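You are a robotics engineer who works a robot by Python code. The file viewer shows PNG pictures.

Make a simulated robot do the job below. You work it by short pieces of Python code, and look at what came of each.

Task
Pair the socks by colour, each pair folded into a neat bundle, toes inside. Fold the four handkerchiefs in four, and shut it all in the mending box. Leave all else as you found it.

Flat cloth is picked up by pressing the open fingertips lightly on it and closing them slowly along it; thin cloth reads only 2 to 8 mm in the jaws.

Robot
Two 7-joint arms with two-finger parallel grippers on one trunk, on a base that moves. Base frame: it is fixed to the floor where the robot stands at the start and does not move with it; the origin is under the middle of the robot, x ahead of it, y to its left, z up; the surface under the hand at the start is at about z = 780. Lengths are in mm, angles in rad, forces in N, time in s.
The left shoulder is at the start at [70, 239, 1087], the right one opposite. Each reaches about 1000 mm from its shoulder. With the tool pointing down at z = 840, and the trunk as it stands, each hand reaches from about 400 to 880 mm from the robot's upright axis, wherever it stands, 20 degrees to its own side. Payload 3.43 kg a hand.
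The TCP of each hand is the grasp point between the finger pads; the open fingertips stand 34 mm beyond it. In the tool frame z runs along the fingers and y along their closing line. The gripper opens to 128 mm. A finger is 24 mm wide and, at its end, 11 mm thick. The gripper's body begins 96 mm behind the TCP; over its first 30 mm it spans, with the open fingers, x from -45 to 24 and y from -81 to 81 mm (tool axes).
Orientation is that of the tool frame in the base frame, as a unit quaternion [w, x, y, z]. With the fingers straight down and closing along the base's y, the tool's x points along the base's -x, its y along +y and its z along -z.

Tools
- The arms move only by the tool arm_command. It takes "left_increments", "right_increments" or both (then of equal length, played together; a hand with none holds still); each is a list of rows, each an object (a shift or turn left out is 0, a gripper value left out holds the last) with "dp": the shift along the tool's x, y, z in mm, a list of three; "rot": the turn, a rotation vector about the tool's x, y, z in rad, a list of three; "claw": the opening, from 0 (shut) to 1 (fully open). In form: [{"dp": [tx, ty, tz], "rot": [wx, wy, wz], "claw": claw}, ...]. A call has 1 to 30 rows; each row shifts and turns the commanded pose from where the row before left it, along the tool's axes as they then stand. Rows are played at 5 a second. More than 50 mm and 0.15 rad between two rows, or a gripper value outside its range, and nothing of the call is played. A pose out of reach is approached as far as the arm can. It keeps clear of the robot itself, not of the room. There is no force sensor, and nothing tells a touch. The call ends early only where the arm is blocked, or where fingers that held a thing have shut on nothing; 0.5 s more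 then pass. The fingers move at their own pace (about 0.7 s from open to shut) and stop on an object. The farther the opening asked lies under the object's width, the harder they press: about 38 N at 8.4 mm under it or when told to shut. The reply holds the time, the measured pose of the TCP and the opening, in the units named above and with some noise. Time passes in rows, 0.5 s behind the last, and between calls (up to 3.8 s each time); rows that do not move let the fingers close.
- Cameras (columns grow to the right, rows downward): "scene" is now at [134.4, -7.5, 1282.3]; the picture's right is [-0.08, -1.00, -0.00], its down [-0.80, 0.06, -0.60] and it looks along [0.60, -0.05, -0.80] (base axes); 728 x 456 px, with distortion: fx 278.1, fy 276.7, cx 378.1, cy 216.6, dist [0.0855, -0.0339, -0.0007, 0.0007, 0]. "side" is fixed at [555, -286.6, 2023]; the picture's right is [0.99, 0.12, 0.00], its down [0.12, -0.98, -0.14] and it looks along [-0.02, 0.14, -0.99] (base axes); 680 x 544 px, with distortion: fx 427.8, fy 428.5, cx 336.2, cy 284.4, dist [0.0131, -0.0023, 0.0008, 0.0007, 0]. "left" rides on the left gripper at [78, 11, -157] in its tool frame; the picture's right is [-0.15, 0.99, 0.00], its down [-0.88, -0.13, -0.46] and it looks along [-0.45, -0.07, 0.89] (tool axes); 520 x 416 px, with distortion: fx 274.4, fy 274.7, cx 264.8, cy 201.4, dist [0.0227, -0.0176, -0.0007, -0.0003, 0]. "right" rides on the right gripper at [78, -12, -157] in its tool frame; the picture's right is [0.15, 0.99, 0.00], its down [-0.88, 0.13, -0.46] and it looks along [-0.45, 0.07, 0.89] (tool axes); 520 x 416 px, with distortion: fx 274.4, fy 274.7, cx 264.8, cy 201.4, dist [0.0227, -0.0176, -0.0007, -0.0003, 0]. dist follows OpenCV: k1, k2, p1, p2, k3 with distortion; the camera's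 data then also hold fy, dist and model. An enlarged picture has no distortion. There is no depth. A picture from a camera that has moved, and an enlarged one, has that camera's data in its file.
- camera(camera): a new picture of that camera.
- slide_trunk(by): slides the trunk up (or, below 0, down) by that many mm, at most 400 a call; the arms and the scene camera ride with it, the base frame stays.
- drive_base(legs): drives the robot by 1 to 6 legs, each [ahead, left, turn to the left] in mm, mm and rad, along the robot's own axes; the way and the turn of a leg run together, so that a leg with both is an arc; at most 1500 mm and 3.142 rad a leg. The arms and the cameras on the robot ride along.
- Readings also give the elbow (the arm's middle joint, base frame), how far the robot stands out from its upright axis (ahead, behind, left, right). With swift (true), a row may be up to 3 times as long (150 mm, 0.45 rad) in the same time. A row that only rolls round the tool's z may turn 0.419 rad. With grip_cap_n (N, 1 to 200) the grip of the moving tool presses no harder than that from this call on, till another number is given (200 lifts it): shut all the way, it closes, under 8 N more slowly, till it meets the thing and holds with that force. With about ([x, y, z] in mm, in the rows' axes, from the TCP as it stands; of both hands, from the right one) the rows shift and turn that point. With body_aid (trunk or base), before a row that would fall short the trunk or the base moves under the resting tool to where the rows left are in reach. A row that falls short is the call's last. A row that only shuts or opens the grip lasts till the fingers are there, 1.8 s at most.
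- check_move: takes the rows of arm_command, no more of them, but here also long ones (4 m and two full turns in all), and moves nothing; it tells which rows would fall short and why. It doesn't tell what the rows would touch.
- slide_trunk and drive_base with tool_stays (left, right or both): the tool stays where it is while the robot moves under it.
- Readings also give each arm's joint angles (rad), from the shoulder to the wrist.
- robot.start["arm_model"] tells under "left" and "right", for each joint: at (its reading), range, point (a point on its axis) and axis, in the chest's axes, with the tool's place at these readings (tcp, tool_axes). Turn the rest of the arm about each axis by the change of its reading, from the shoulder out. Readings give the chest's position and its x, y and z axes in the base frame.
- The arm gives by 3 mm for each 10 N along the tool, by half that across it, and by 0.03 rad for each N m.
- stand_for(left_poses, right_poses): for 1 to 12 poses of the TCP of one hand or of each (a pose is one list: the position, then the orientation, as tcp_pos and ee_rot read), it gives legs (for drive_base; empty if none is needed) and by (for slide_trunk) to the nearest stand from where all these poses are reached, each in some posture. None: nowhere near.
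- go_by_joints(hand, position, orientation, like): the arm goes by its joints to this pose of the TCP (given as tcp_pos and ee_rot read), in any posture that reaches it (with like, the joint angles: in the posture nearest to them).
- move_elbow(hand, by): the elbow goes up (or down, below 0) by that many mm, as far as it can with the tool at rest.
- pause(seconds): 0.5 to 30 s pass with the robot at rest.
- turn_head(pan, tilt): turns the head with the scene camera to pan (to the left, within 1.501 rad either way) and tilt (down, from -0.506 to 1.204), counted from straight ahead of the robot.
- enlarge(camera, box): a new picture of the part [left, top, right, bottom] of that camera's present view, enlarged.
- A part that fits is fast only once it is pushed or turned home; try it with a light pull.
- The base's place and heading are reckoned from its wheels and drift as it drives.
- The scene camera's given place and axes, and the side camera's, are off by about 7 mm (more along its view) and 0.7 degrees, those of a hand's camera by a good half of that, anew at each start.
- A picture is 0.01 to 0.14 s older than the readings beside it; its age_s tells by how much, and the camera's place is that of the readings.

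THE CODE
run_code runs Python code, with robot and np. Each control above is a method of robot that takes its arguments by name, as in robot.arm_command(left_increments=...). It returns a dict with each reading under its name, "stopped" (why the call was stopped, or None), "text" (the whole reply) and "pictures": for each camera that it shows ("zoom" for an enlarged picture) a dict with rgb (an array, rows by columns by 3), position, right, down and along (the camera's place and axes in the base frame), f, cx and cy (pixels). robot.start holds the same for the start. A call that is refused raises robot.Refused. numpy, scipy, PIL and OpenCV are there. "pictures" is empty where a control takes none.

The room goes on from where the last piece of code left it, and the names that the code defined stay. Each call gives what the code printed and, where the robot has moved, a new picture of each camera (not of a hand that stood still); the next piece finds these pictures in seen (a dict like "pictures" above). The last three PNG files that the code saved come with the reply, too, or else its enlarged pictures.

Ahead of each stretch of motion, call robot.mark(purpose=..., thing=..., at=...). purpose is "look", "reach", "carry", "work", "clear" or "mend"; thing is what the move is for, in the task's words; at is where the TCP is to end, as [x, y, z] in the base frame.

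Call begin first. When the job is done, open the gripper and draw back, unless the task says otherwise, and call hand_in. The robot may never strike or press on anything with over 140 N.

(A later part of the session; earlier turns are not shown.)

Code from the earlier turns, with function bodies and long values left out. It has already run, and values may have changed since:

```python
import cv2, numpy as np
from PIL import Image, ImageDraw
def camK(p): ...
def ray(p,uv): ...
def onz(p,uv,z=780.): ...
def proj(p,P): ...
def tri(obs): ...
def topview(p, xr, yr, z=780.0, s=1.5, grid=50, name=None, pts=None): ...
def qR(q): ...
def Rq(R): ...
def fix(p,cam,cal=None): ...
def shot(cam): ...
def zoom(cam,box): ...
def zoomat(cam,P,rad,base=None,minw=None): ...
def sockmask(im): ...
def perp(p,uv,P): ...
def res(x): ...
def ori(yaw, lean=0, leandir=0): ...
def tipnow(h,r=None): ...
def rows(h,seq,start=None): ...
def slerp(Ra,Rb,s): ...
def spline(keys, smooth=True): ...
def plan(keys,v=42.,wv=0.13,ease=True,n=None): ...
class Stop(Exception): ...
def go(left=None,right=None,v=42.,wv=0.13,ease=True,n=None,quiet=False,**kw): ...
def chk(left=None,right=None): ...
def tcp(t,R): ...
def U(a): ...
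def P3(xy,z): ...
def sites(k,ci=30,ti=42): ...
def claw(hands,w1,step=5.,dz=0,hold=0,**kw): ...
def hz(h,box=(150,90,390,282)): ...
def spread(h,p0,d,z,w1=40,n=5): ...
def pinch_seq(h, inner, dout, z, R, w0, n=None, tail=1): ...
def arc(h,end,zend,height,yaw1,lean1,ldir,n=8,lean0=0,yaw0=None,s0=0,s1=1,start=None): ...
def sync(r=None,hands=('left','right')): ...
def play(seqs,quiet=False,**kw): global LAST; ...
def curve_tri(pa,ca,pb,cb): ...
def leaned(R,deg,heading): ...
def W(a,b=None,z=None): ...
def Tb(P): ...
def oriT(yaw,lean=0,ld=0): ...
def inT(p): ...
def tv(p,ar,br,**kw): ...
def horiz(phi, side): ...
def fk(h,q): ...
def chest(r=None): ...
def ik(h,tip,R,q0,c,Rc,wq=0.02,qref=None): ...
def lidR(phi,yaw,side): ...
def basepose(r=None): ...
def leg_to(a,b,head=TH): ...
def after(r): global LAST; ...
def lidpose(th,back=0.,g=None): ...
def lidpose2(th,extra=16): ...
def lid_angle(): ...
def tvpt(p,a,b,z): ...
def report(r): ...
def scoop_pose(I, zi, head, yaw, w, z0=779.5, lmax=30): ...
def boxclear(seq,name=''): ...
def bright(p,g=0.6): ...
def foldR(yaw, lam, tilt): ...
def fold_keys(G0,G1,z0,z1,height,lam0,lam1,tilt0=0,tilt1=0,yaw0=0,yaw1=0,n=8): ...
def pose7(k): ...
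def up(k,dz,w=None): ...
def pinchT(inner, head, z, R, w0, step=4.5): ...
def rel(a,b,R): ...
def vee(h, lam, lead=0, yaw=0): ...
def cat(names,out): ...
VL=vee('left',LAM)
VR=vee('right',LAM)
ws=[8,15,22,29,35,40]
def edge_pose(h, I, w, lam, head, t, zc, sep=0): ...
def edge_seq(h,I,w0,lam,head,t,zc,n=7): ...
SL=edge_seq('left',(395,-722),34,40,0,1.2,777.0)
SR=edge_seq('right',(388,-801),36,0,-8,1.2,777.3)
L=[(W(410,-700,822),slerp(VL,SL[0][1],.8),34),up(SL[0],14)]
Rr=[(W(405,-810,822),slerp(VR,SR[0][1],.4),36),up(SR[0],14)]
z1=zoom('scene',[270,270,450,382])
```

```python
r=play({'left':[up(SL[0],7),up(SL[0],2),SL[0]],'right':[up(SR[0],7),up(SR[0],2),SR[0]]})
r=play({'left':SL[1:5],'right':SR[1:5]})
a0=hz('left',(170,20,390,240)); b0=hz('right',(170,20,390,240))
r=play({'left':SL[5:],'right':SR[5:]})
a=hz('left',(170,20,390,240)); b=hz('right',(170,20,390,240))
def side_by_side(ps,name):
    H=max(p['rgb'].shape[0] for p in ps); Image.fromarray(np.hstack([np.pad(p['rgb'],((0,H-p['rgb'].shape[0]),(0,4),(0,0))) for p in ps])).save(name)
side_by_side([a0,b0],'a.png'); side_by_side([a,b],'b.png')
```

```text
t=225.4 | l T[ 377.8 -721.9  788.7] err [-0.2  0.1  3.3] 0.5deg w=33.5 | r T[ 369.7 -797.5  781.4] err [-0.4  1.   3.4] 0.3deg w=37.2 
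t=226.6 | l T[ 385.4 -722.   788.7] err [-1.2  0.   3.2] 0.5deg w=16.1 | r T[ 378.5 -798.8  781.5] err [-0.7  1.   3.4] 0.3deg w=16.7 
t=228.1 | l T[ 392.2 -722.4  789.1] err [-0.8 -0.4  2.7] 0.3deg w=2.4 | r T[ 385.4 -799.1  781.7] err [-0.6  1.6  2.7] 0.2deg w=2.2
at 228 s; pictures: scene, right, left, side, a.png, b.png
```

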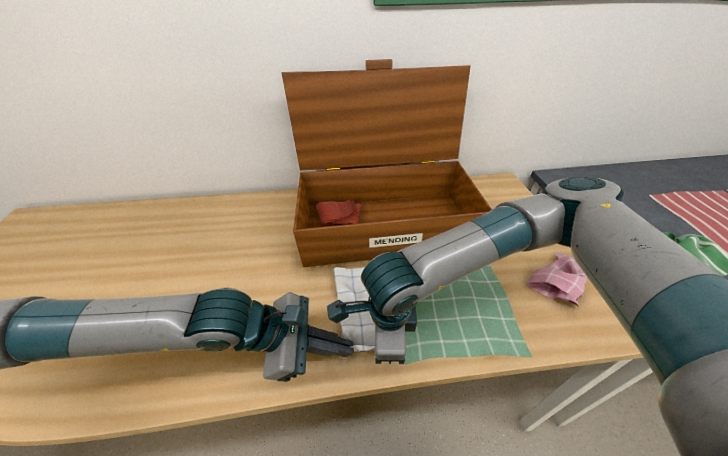

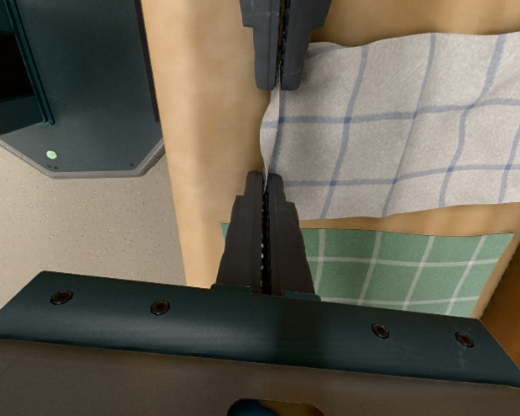

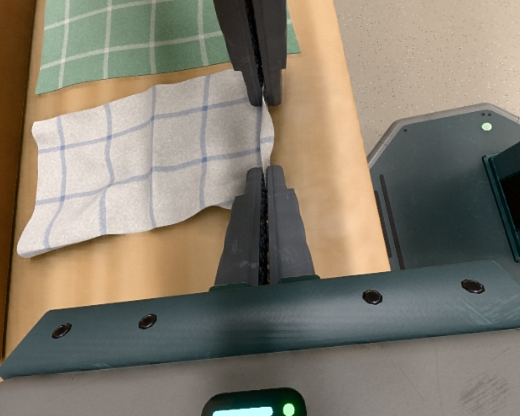

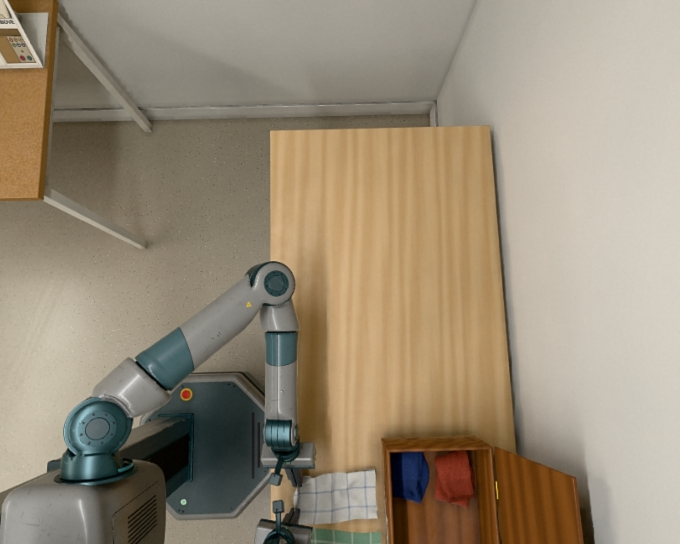

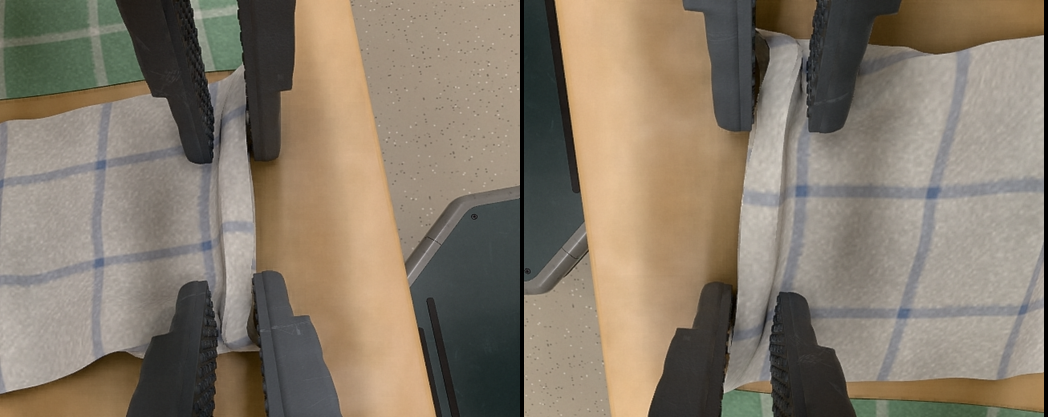

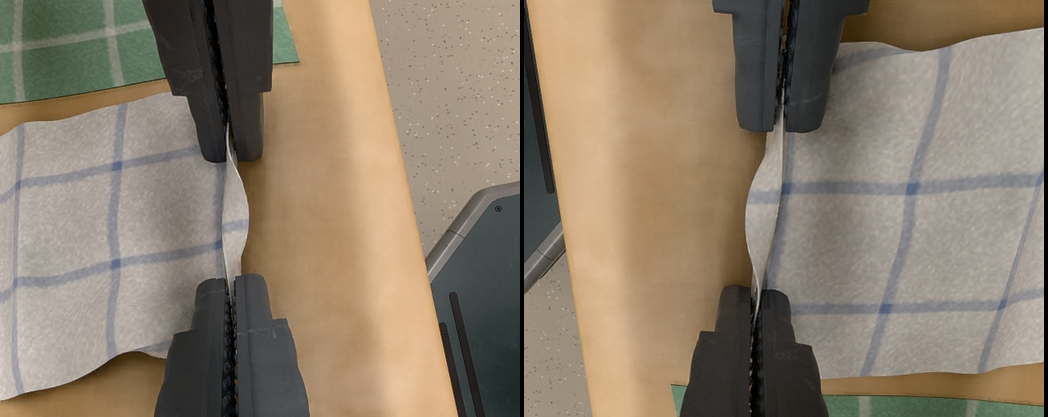

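```python
robot.mark(purpose="work", thing="fold the white handkerchief in four", at=tcp(W(462,-722,792),vee('left',22)))
L=[(W(392,-722,805),vee('left',38,2),0),(W(382,-722,850),vee('left',30,0),0),(W(372,-722,888),vee('left',24,-3),0)]
Rr=[(W(386,-801,798),vee('right',2,2,-7),0),(W(377,-801,847),vee('right',10,0,-4),0),(W(368,-801,887),vee('right',15,-3,-2),0)]
chk(left=L,right=Rr)
r=go(left=L,right=Rr,v=20,wv=0.08)
z1=zoom('scene',[290,270,460,390]); a=hz('left',(60,20,400,292)); b=hz('right',(130,0,470,272)); side_by_side([a,b],'a.png'); Image.fromarray(z1['rgb']).save('b.png')
```

```text
every row is in reach
t=230.2 | l T[ 372.5 -724.   888.7] err [ 0.5 -2.   0.7] 0.4deg w=2.4 | r T[ 368.4 -798.7  886.8] err [ 0.4  2.3 -0.2] 0.5deg w=2.2
at 230 s; pictures: scene, right, left, side, a.png, b.png
```

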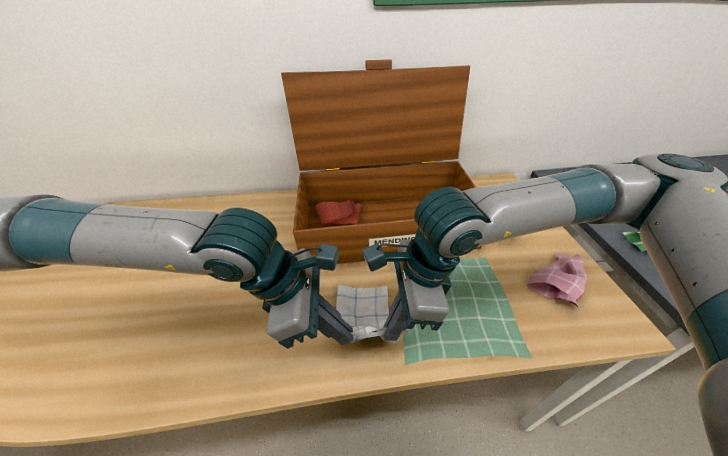

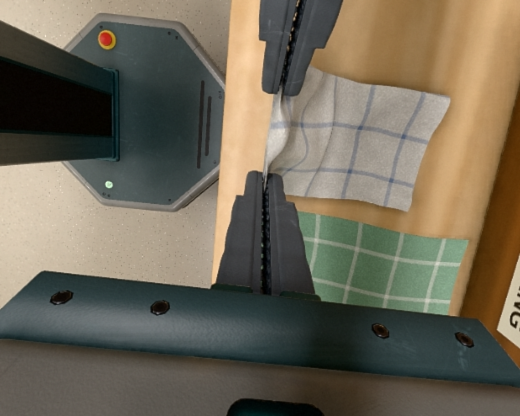

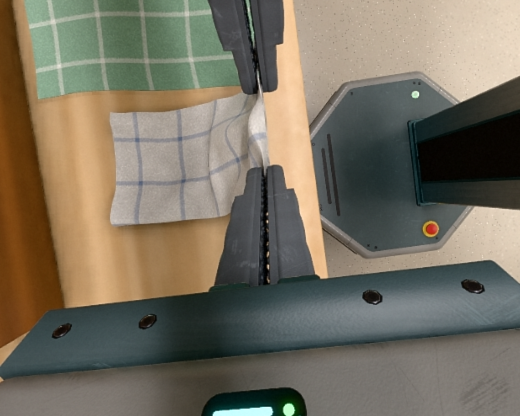

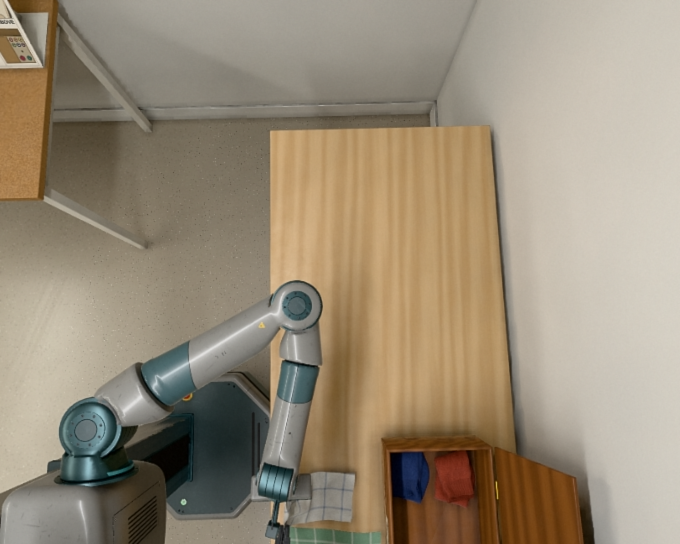

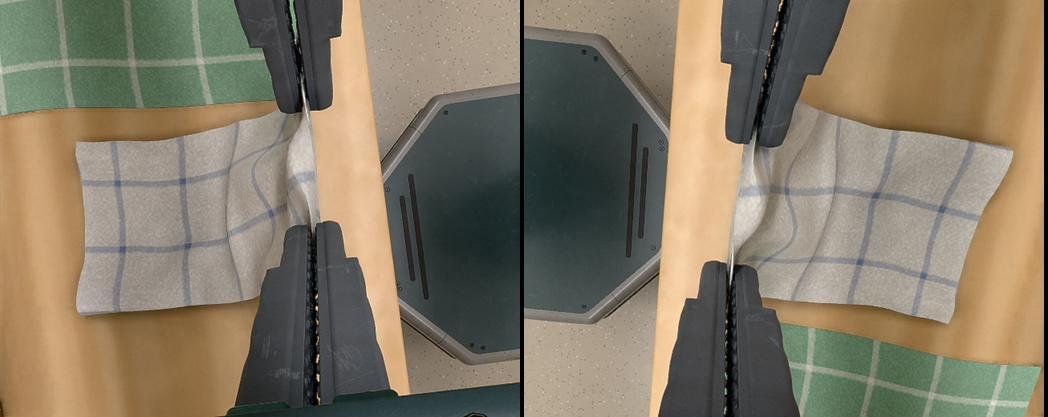

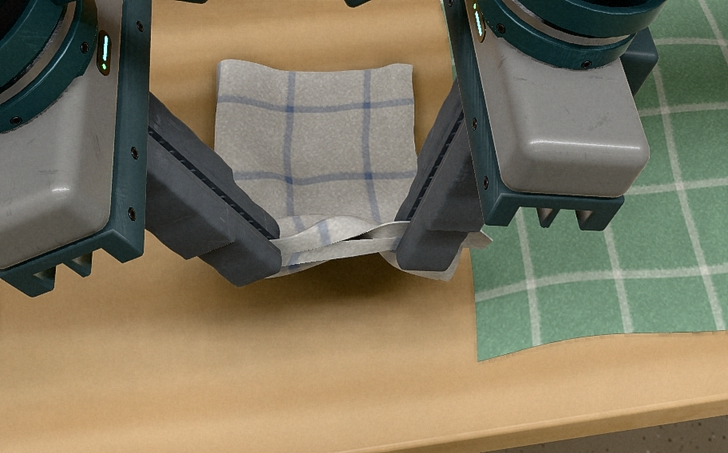

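```python
tv(a,(380,600),(-860,-670),z=783,s=3,grid=20,name='a1.png'); tv(b,(380,600),(-860,-670),z=783,s=3,grid=20,name='a2.png'); cat(['a1.png','a2.png'],'a.png')
```

```text
at 230 s; pictures: a.png
```

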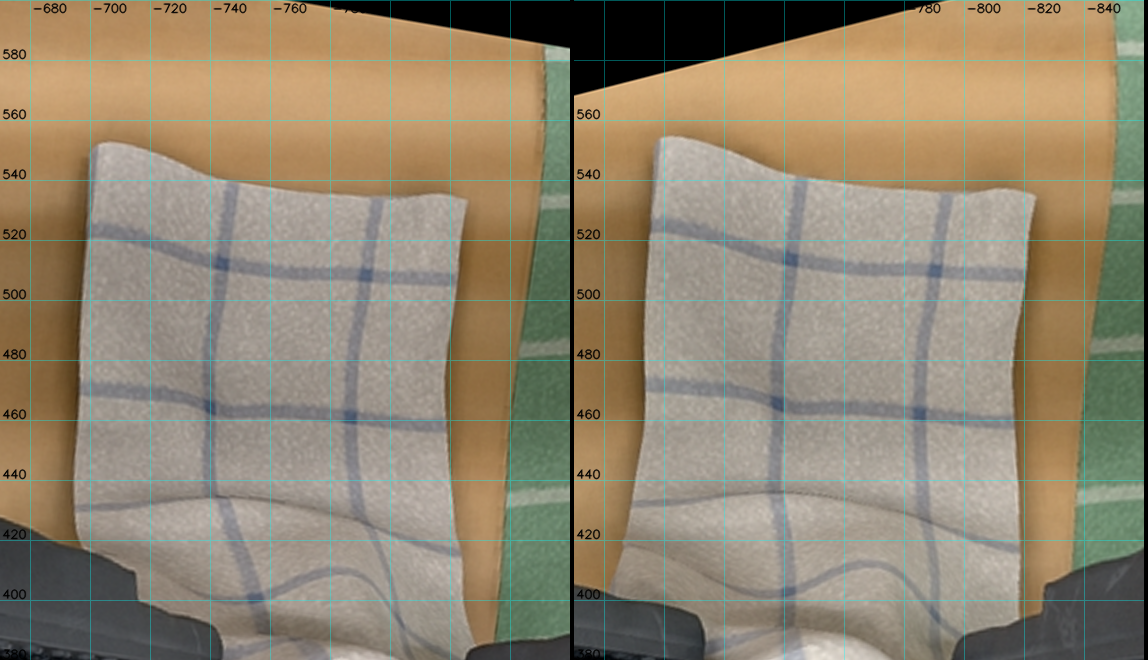

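```python
L=[(W(346,-722,889),vee('left',32,0),0)]; Rr=[(W(342,-801,885),vee('right',7,0,-6),0)]
chk(left=L,right=Rr)
r=go(left=L,right=Rr,v=14,wv=0.06)
L=[(W(385,-721,872),vee('left',37,-6,-3),0),(W(440,-721,835),vee('left',38,-10,-5),0),(W(472,-721,812),vee('left',38,-8,-6),0)]
Rr=[(W(376,-800,866),vee('right',3,-6,-8),0),(W(428,-799.5,829),vee('right',1,-10,-8),0),(W(459,-799.5,806),vee('right',1,-8,-8),0)]
boxclear(L); boxclear(Rr)
r=go(left=L,right=Rr,v=20,wv=0.08)
z1=zoom('scene',[290,255,460,375]); a=hz('left',(110,0,450,272)); b=hz('right',(110,0,450,272)); side_by_side([a,b],'b.png')
tv(a,(350,570),(-860,-670),z=783,s=3,grid=20,name='a1.png'); tv(b,(350,570),(-860,-670),z=783,s=3,grid=20,name='a2.png'); cat(['a1.png','a2.png'],'a.png')
```

```text
every row is in reach
t=231.7 | l T[ 348.  -722.8  889.2] err [ 2.  -0.8  0.2] 0.5deg w=2.4 | r T[ 342.5 -799.   885.6] err [0.5 2.  0.6] 0.2deg w=2.2 
 clearance to box 46, body over table 95
 clearance to box 64, body over table 143
t=234.1 | l T[ 471.4 -721.5  812.4] err [-0.6 -0.5  0.4] 0.3deg w=2.4 | r T[ 459.2 -798.   806.6] err [0.2 1.5 0.6] 0.3deg w=2.2
at 234 s; pictures: scene, right, left, side, b.png, a.png
```

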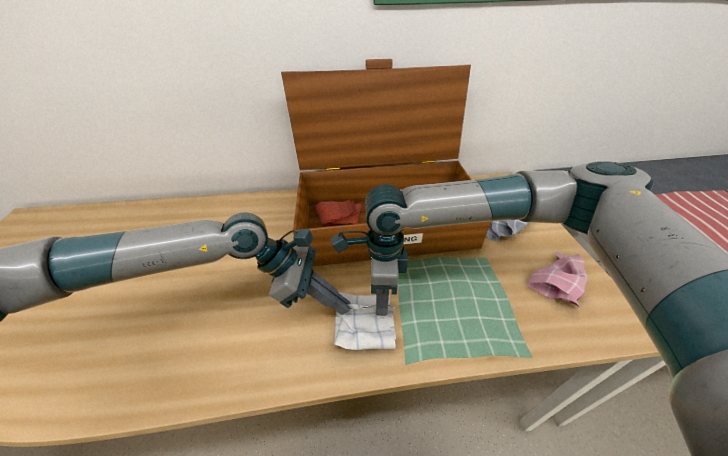

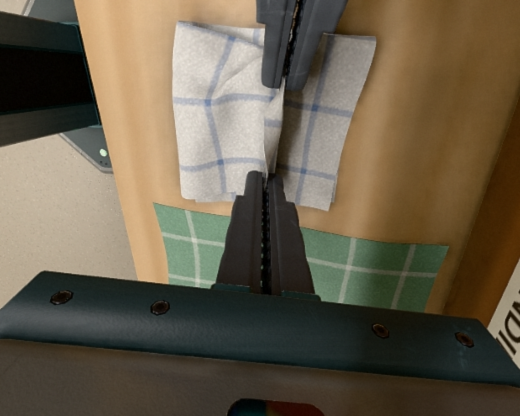

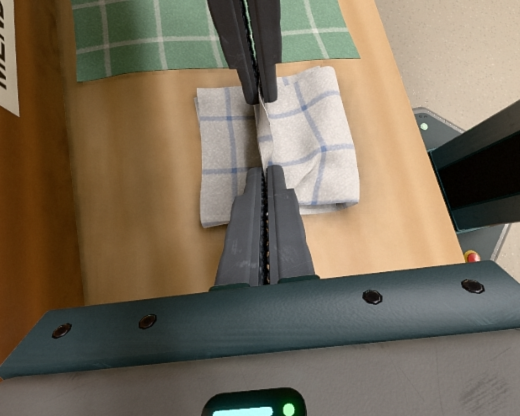

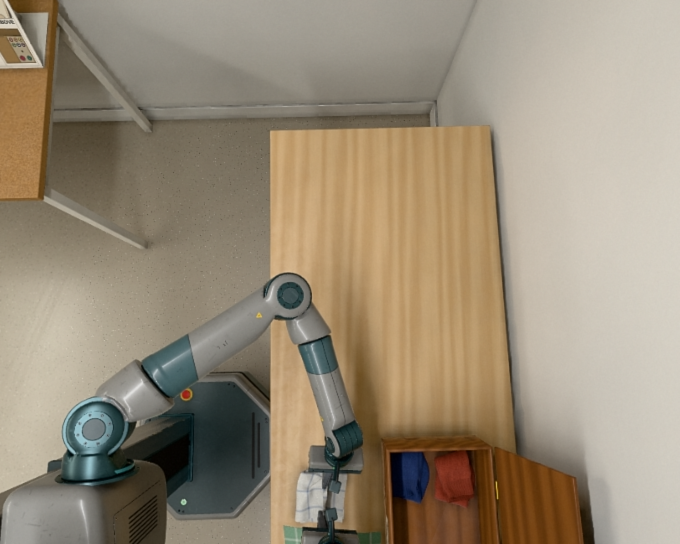

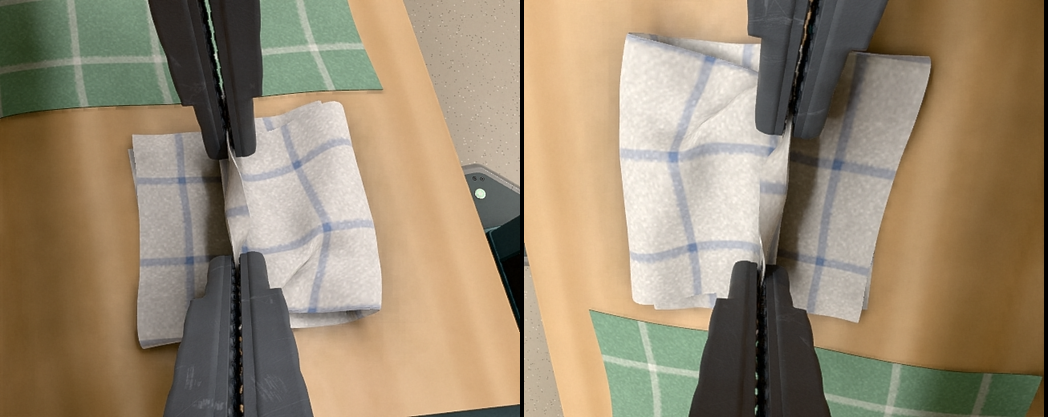

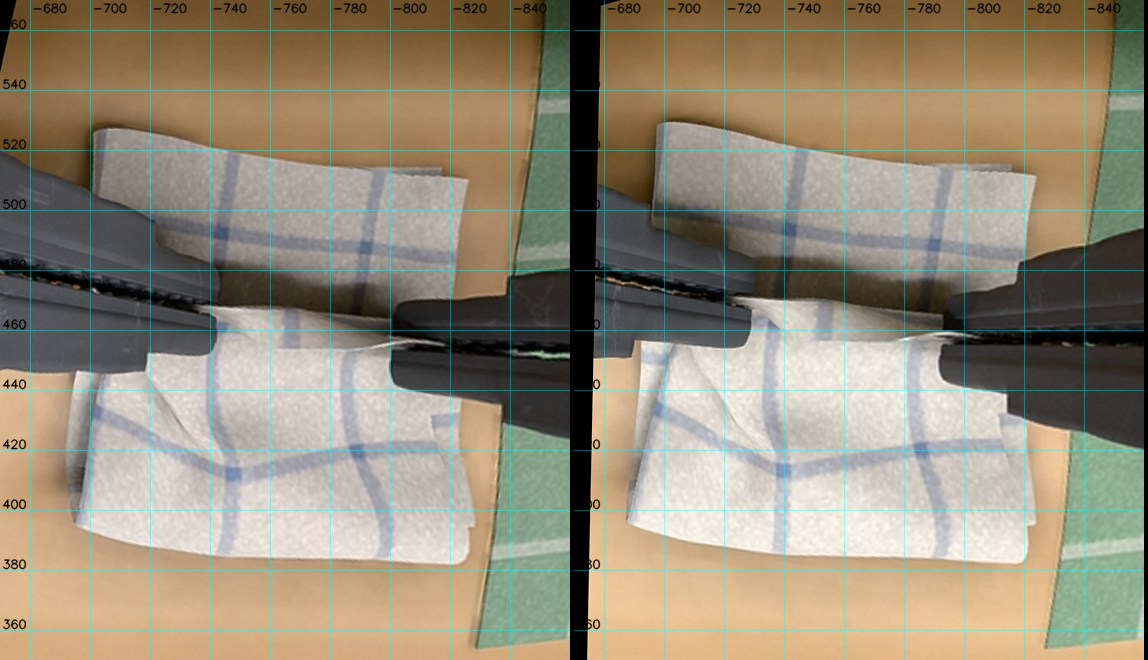

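```python
RL=vee('left',38,0,-7); RR=vee('right',0,0,-6)
r=go(left=[(W(490,-722,799),vee('left',38,-4,-7),0),(W(496,-723,793),RL,0)],right=[(W(475,-800.5,793),vee('right',0,-4,-7),0),(W(481,-801,786),RR,0)],v=12)
robot.mark(purpose="clear", thing="the white handkerchief", at=tcp(W(530,-727,830),RL))
def stroke(p,head,z,R,w=14,dist=40,step=8):
    d=U(head); p=np.array(p,float); s=[(W(P3(p+d*3,z)),R,8),(W(P3(p+d*6,z)),R,w)]
    return s+[(W(P3(p+d*(6+x),z)),R,w) for x in np.arange(step,dist+1,step)]
sl=stroke((496,-723),-7,792.3,RL,dist=32); sr=stroke((481,-801),-6,785.3,RR,dist=32)
boxclear(sl); boxclear(sr)
r=play({'left':sl,'right':sr})
r=go(left=[(sl[-1][0]+W(3,0,14),RL,14),(W(480,-712,850),vee('left',30,0,-5),24)],right=[(sr[-1][0]+W(3,0,14),RR,14),(W(468,-810,848),vee('right',9,0,-5),24)],v=24)
z1=zoom('scene',[300,270,430,380]); a=hz('left',(110,0,450,272)); b=hz('right',(110,0,450,272)); side_by_side([a,b],'b.png')
tv(a,(350,570),(-860,-670),z=784,s=3,grid=20,name='a1.png'); tv(b,(350,570),(-860,-670),z=784,s=3,grid=20,name='a2.png'); cat(['a1.png','a2.png'],'a.png'); Image.fromarray(z1['rgb']).save('c.png')
```

```text
t=235.8 | l T[ 495.1 -723.7  794.4] err [-0.9 -0.7  1.4] 0.3deg w=2.4 | r T[ 481.3 -799.5  786.8] err [0.3 1.5 0.8] 0.3deg w=2.2 
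 clearance to box 0, body over table 87
 clearance to box 21, body over table 135
t=237.5 | l T[ 534.2 -726.9  792.3] err [ 0.4  0.7 -0. ] 0.5deg w=14.4 | r T[ 519.  -804.3  785.6] err [0.2 0.7 0.3] 0.3deg w=14.3 
t=239.3 | l T[ 480.5 -711.6  849.8] err [ 0.5  0.4 -0.2] 0.2deg w=22.4 | r T[ 468.1 -809.4  848.3] err [0.1 0.6 0.3] 0.5deg w=22.3
at 239 s; pictures: scene, right, left, side, b.png, a.png, c.png
```

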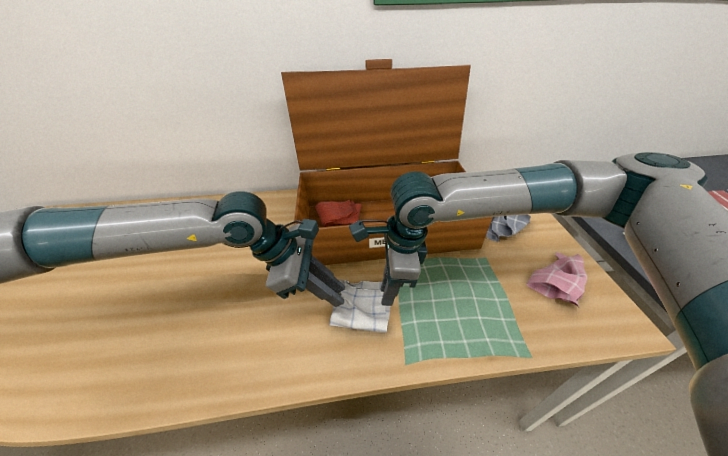

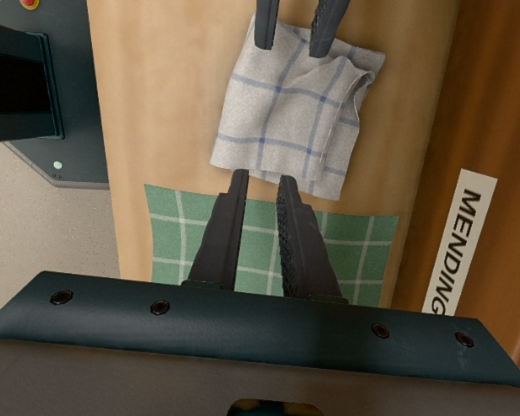

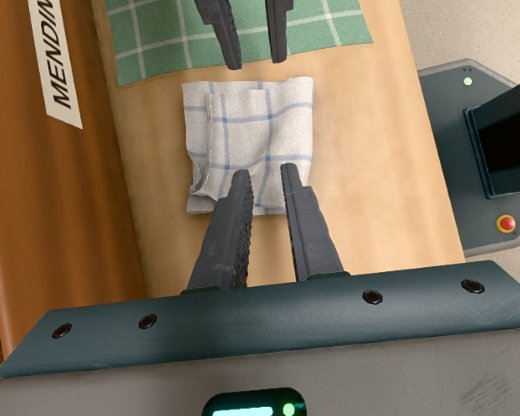

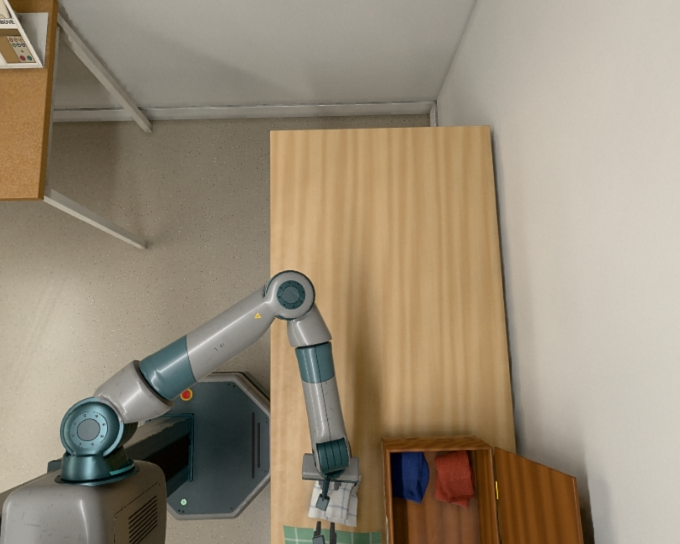

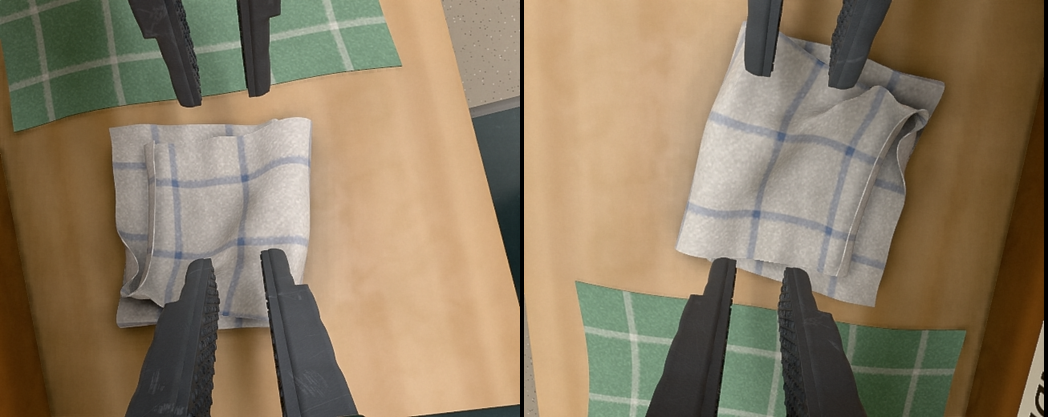

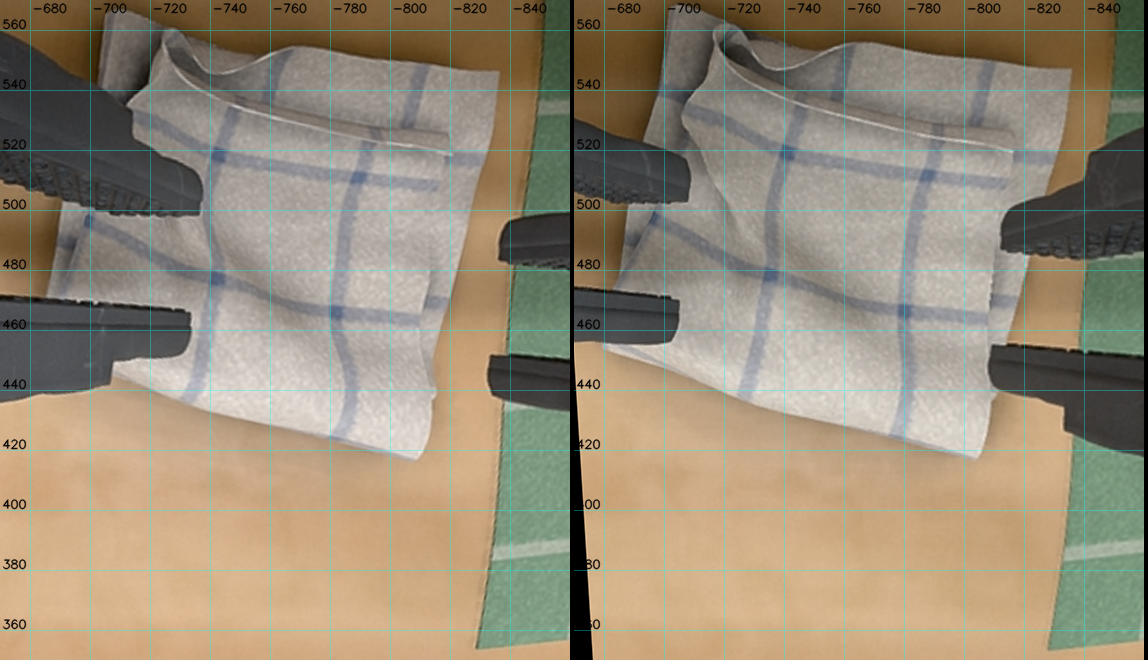

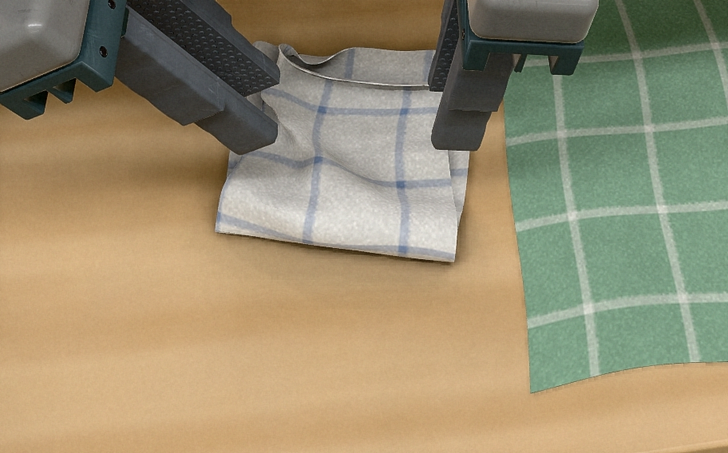

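```python
RR=vee('right',0,0,-10); d=U(-10); p=np.array([498.,-799])
def iron(p,d,z,R,ws): return [(W(P3(p+d*w/2,z)),R,w) for w in ws]
sr=iron(p,d,782.8,RR,[0.1,8,16,24,32,40])
kr=[up(sr[0],30,0),up(sr[0],8,0),sr[0]]
kl=[(W(455,-680,850),vee('left',30,0,-8),30),(W(445,-670,840),vee('left',30,0,-10),30),(W(445,-670,838),vee('left',30,0,-10),30)]
boxclear(sr)
robot.mark(purpose="mend", thing="the white handkerchief's creased corner", at=tcp(*sr[-1][:2]))
r=go(left=kl,right=kr,v=22)
r=play({'right':sr[1:]})
r=go(right=[up(sr[-1],12),(W(460,-812,845),vee('right',9,0,-10),34)],v=26)
z1=zoom('scene',[300,270,430,380]); a=hz('left',(110,0,450,272)); b=hz('right',(110,0,450,272)); side_by_side([a,b],'b.png')
tv(a,(380,590),(-860,-660),z=784,s=3,grid=20,name='a1.png'); tv(b,(380,590),(-860,-660),z=784,s=3,grid=20,name='a2.png'); cat(['a1.png','a2.png'],'a.png'); Image.fromarray(z1['rgb']).save('c.png')
```

```text
clearance to box 21, body over table 133
t=240.9 | l T[ 445.  -669.9  838.6] err [0.  0.1 0.6] 0.3deg w=30.4 | r T[ 498.2 -798.2  783.8] err [0.2 0.8 1. ] 0.2deg w=0.0 
t=242.3 | l T[ 444.8 -669.8  838.4] err [-0.2  0.2  0.4] 0.2deg w=30.4 | r T[ 517.7 -802.   783.9] err [0.  0.4 1.1] 0.3deg w=39.3 
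t=244.0 | l T[ 445.  -670.   838.5] err [ 0.  -0.   0.5] 0.2deg w=30.4 | r T[ 460.1 -811.1  845.7] err [0.1 0.9 0.7] 0.3deg w=33.5
at 244 s; pictures: scene, right, left, side, b.png, a.png, c.png
```

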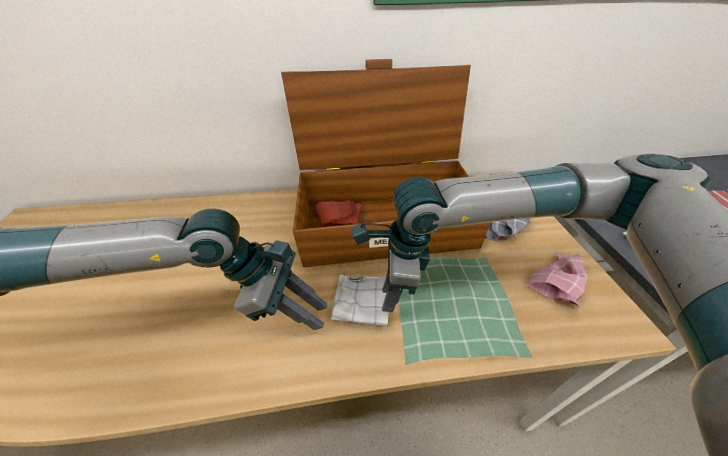

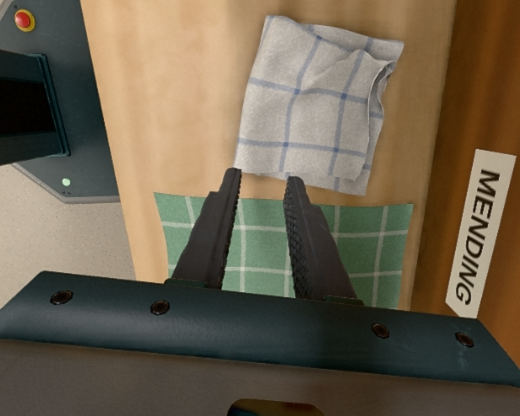

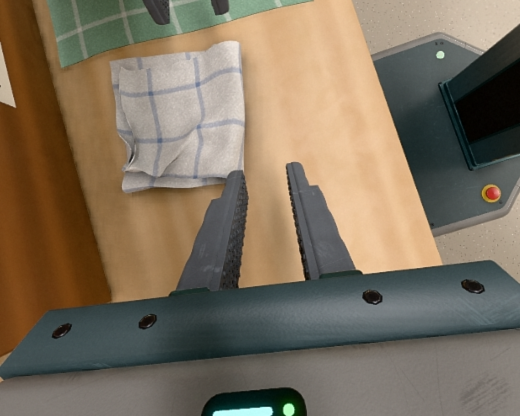

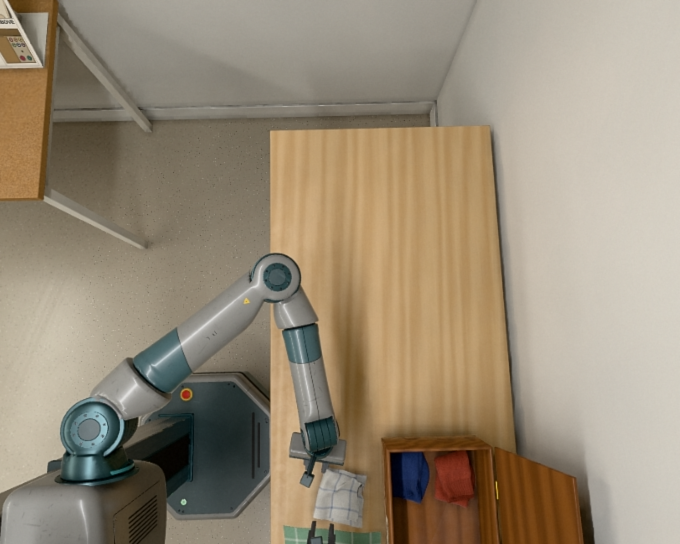

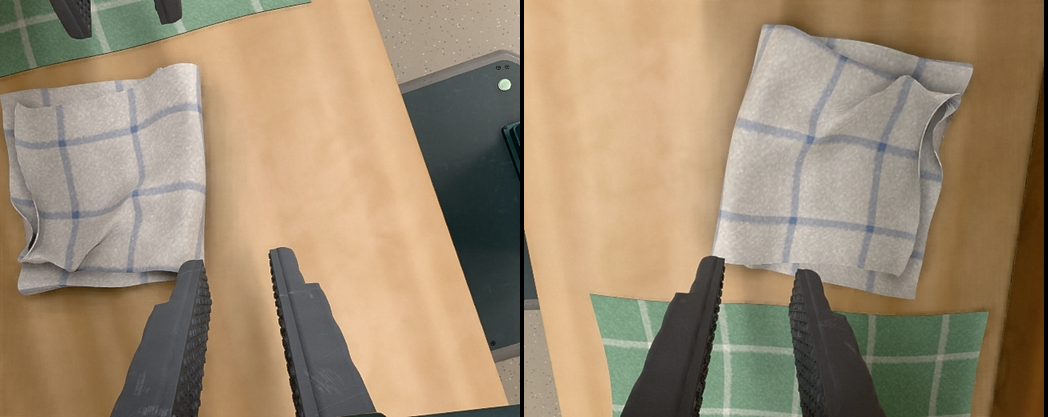

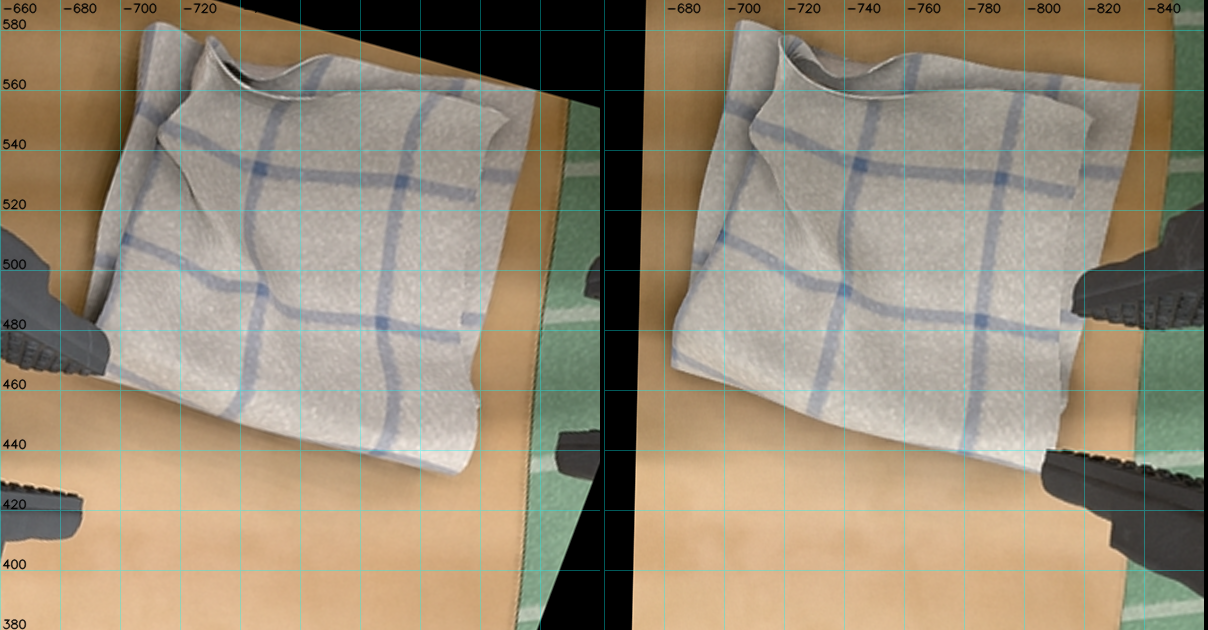

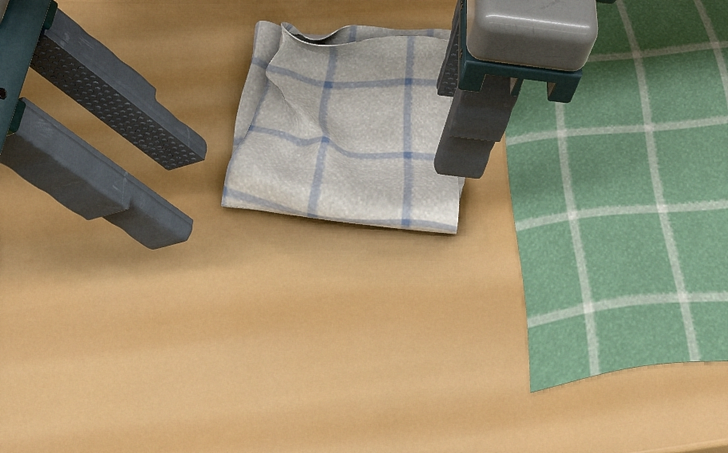

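```python
BODY=np.array([[x,y,z] for x in(-26,24) for y in np.linspace(-81,81,7) for z in(-130,-145,-160,-190)]+[[-46,y,z] for y in(-25,25) for z in(-130,-160,-190)]+[[x,y,z] for x in(58,98) for y in(-32,32) for z in(-172,-215)]+[[55*np.cos(a),55*np.sin(a),z] for a in np.linspace(0,6.28,12) for z in(-200,-250,-290)],float)
hd=-15; d=U(hd)
SL=edge_seq('left',np.array([459.5,-704.3])+33*d,38,19,hd,2.4,777.4); SR=edge_seq('right',np.array([436,-792.])+33*d,38,19,hd,2.4,777.9)
robot.mark(purpose="reach", thing="the folded white handkerchief", at=tcp(*SL[0][:2]))
L=[up(SL[0],30),up(SL[0],8),up(SL[0],2),SL[0]]; Rr=[up(SR[0],30),up(SR[0],8),up(SR[0],2),SR[0]]
r=go(left=L,right=Rr,v=18)
r=play({'left':SL[1:],'right':SR[1:]})
z1=zoom('scene',[300,270,430,380]); a=hz('left',(110,0,450,272)); b=hz('right',(110,0,450,272)); side_by_side([a,b],'b.png'); Image.fromarray(z1['rgb']).save('c.png')
```

```text
t=245.8 | l T[ 473.  -708.6  785.1] err [ 0.  -0.7  2.3] 0.2deg w=37.4 | r T[ 449.8 -795.1  785.9] err [0.2 0.5 2.6] 0.2deg w=36.4 
t=252.7 | l T[ 489.1 -713.4  785.4] err [-0.3 -1.1  2. ] 0.4deg w=2.5 | r T[ 465.8 -798.5  786. ] err [-0.1  1.6  2.2] 0.3deg w=4.6
at 253 s; pictures: scene, right, left, side, b.png, c.png
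```

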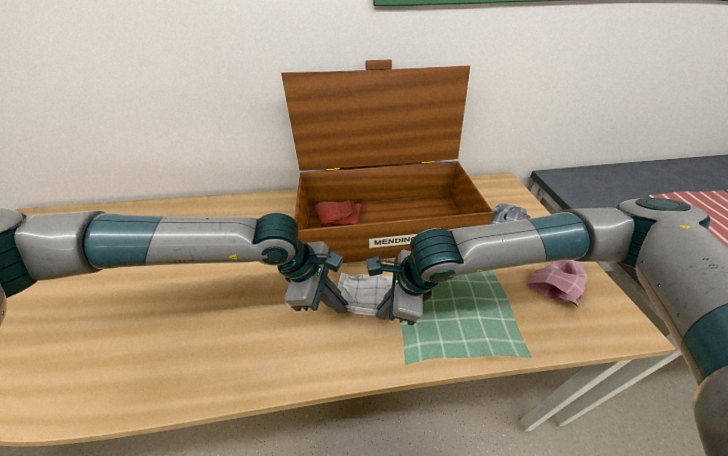

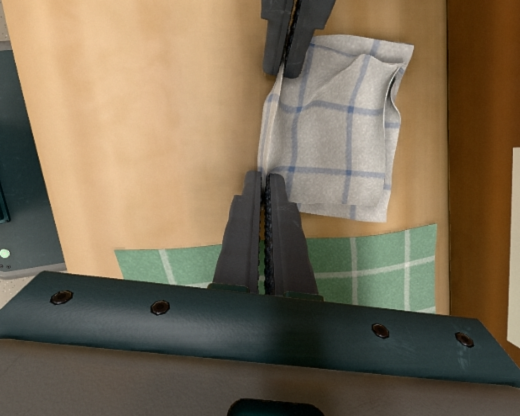

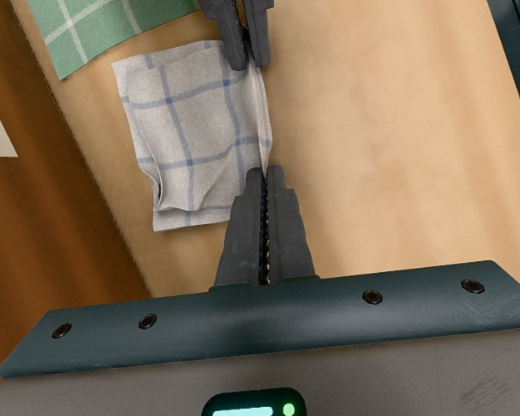

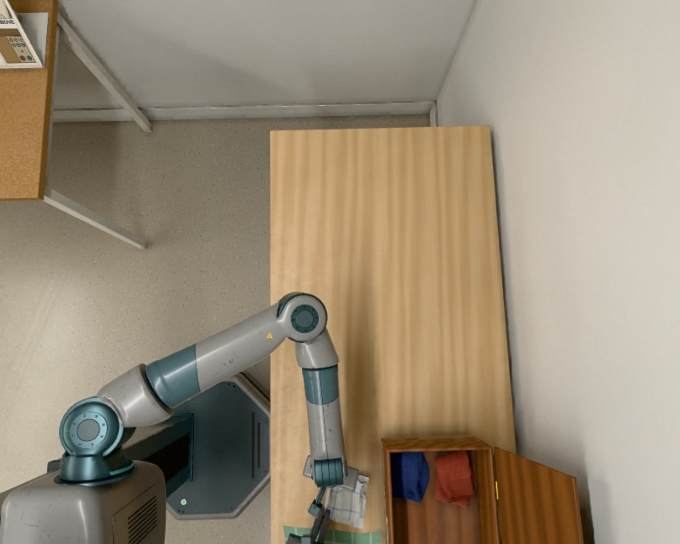

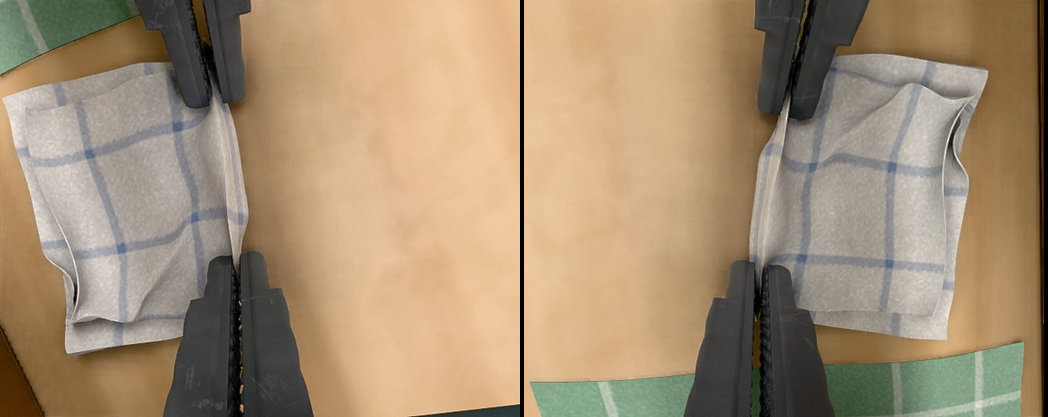

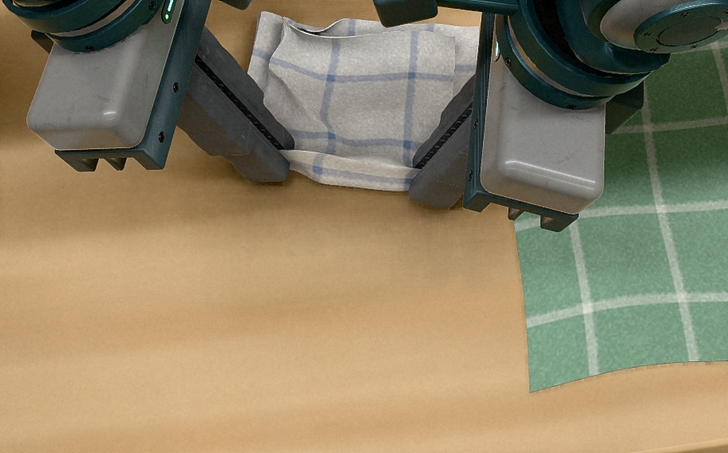

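```python
def pair(c,yaw=0,lead=0,sep=87,lam=19,w=0):
    c=np.array(c,float); e=P3(U(yaw+90),0)
    return (W(c+e*sep/2),vee('left',lam,lead,yaw),w),(W(c-e*sep/2),vee('right',lam,lead,yaw),w)
def pairs(lst,**kw):
    ps=[pair(*a,**kw) for a in lst]; return [p[0] for p in ps],[p[1] for p in ps]
def safe(L,Rr,need=8,**kw):
    s=plan({'left':L,'right':Rr},**kw); boxclear(s['left'],'L'); boxclear(s['right'],'R'); chk(left=L,right=Rr)
BS=-858
L1,R1=pairs([((480,-757,810),-15,5),((492,-760,900),-14,4),((540,-785,1030),-9,5)])
L2,R2=pairs([((660,-830,1055),-3,10),((800,BS,1030),0,18),((846,BS,950),0,20),((852,BS,905),0,20)])
L3,R3=pairs([((835,BS,878),0,19),((790,BS,835),0,13),((750,BS,803),0,8),((742,BS,798),0,7)])
safe(L1+L2+L3,R1+R2+R3)
robot.mark(purpose="carry", thing="the white handkerchief into the mending box", at=tcp(*L3[-1][:2]))
r=go(left=L1,right=R1,v=32)
z1=zoom('scene',[300,150,460,330]); a=hz('left',(110,0,450,272)); b=hz('right',(110,0,450,272)); side_by_side([a,b],'b.png'); Image.fromarray(z1['rgb']).save('c.png')
```

```text
L clearance to box 9, body over table 122
R clearance to box 9, body over table 122
every row is in reach
t=255.8 | l T[ 547.2 -742.7 1030.3] err [ 0.4 -0.7  0.3] 0.4deg w=2.5 | r T[ 533.1 -827.1 1030.4] err [-0.1  0.9  0.4] 0.2deg w=2.7
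at 256 s; pictures: scene, right, left, side, b.png, c.png
```

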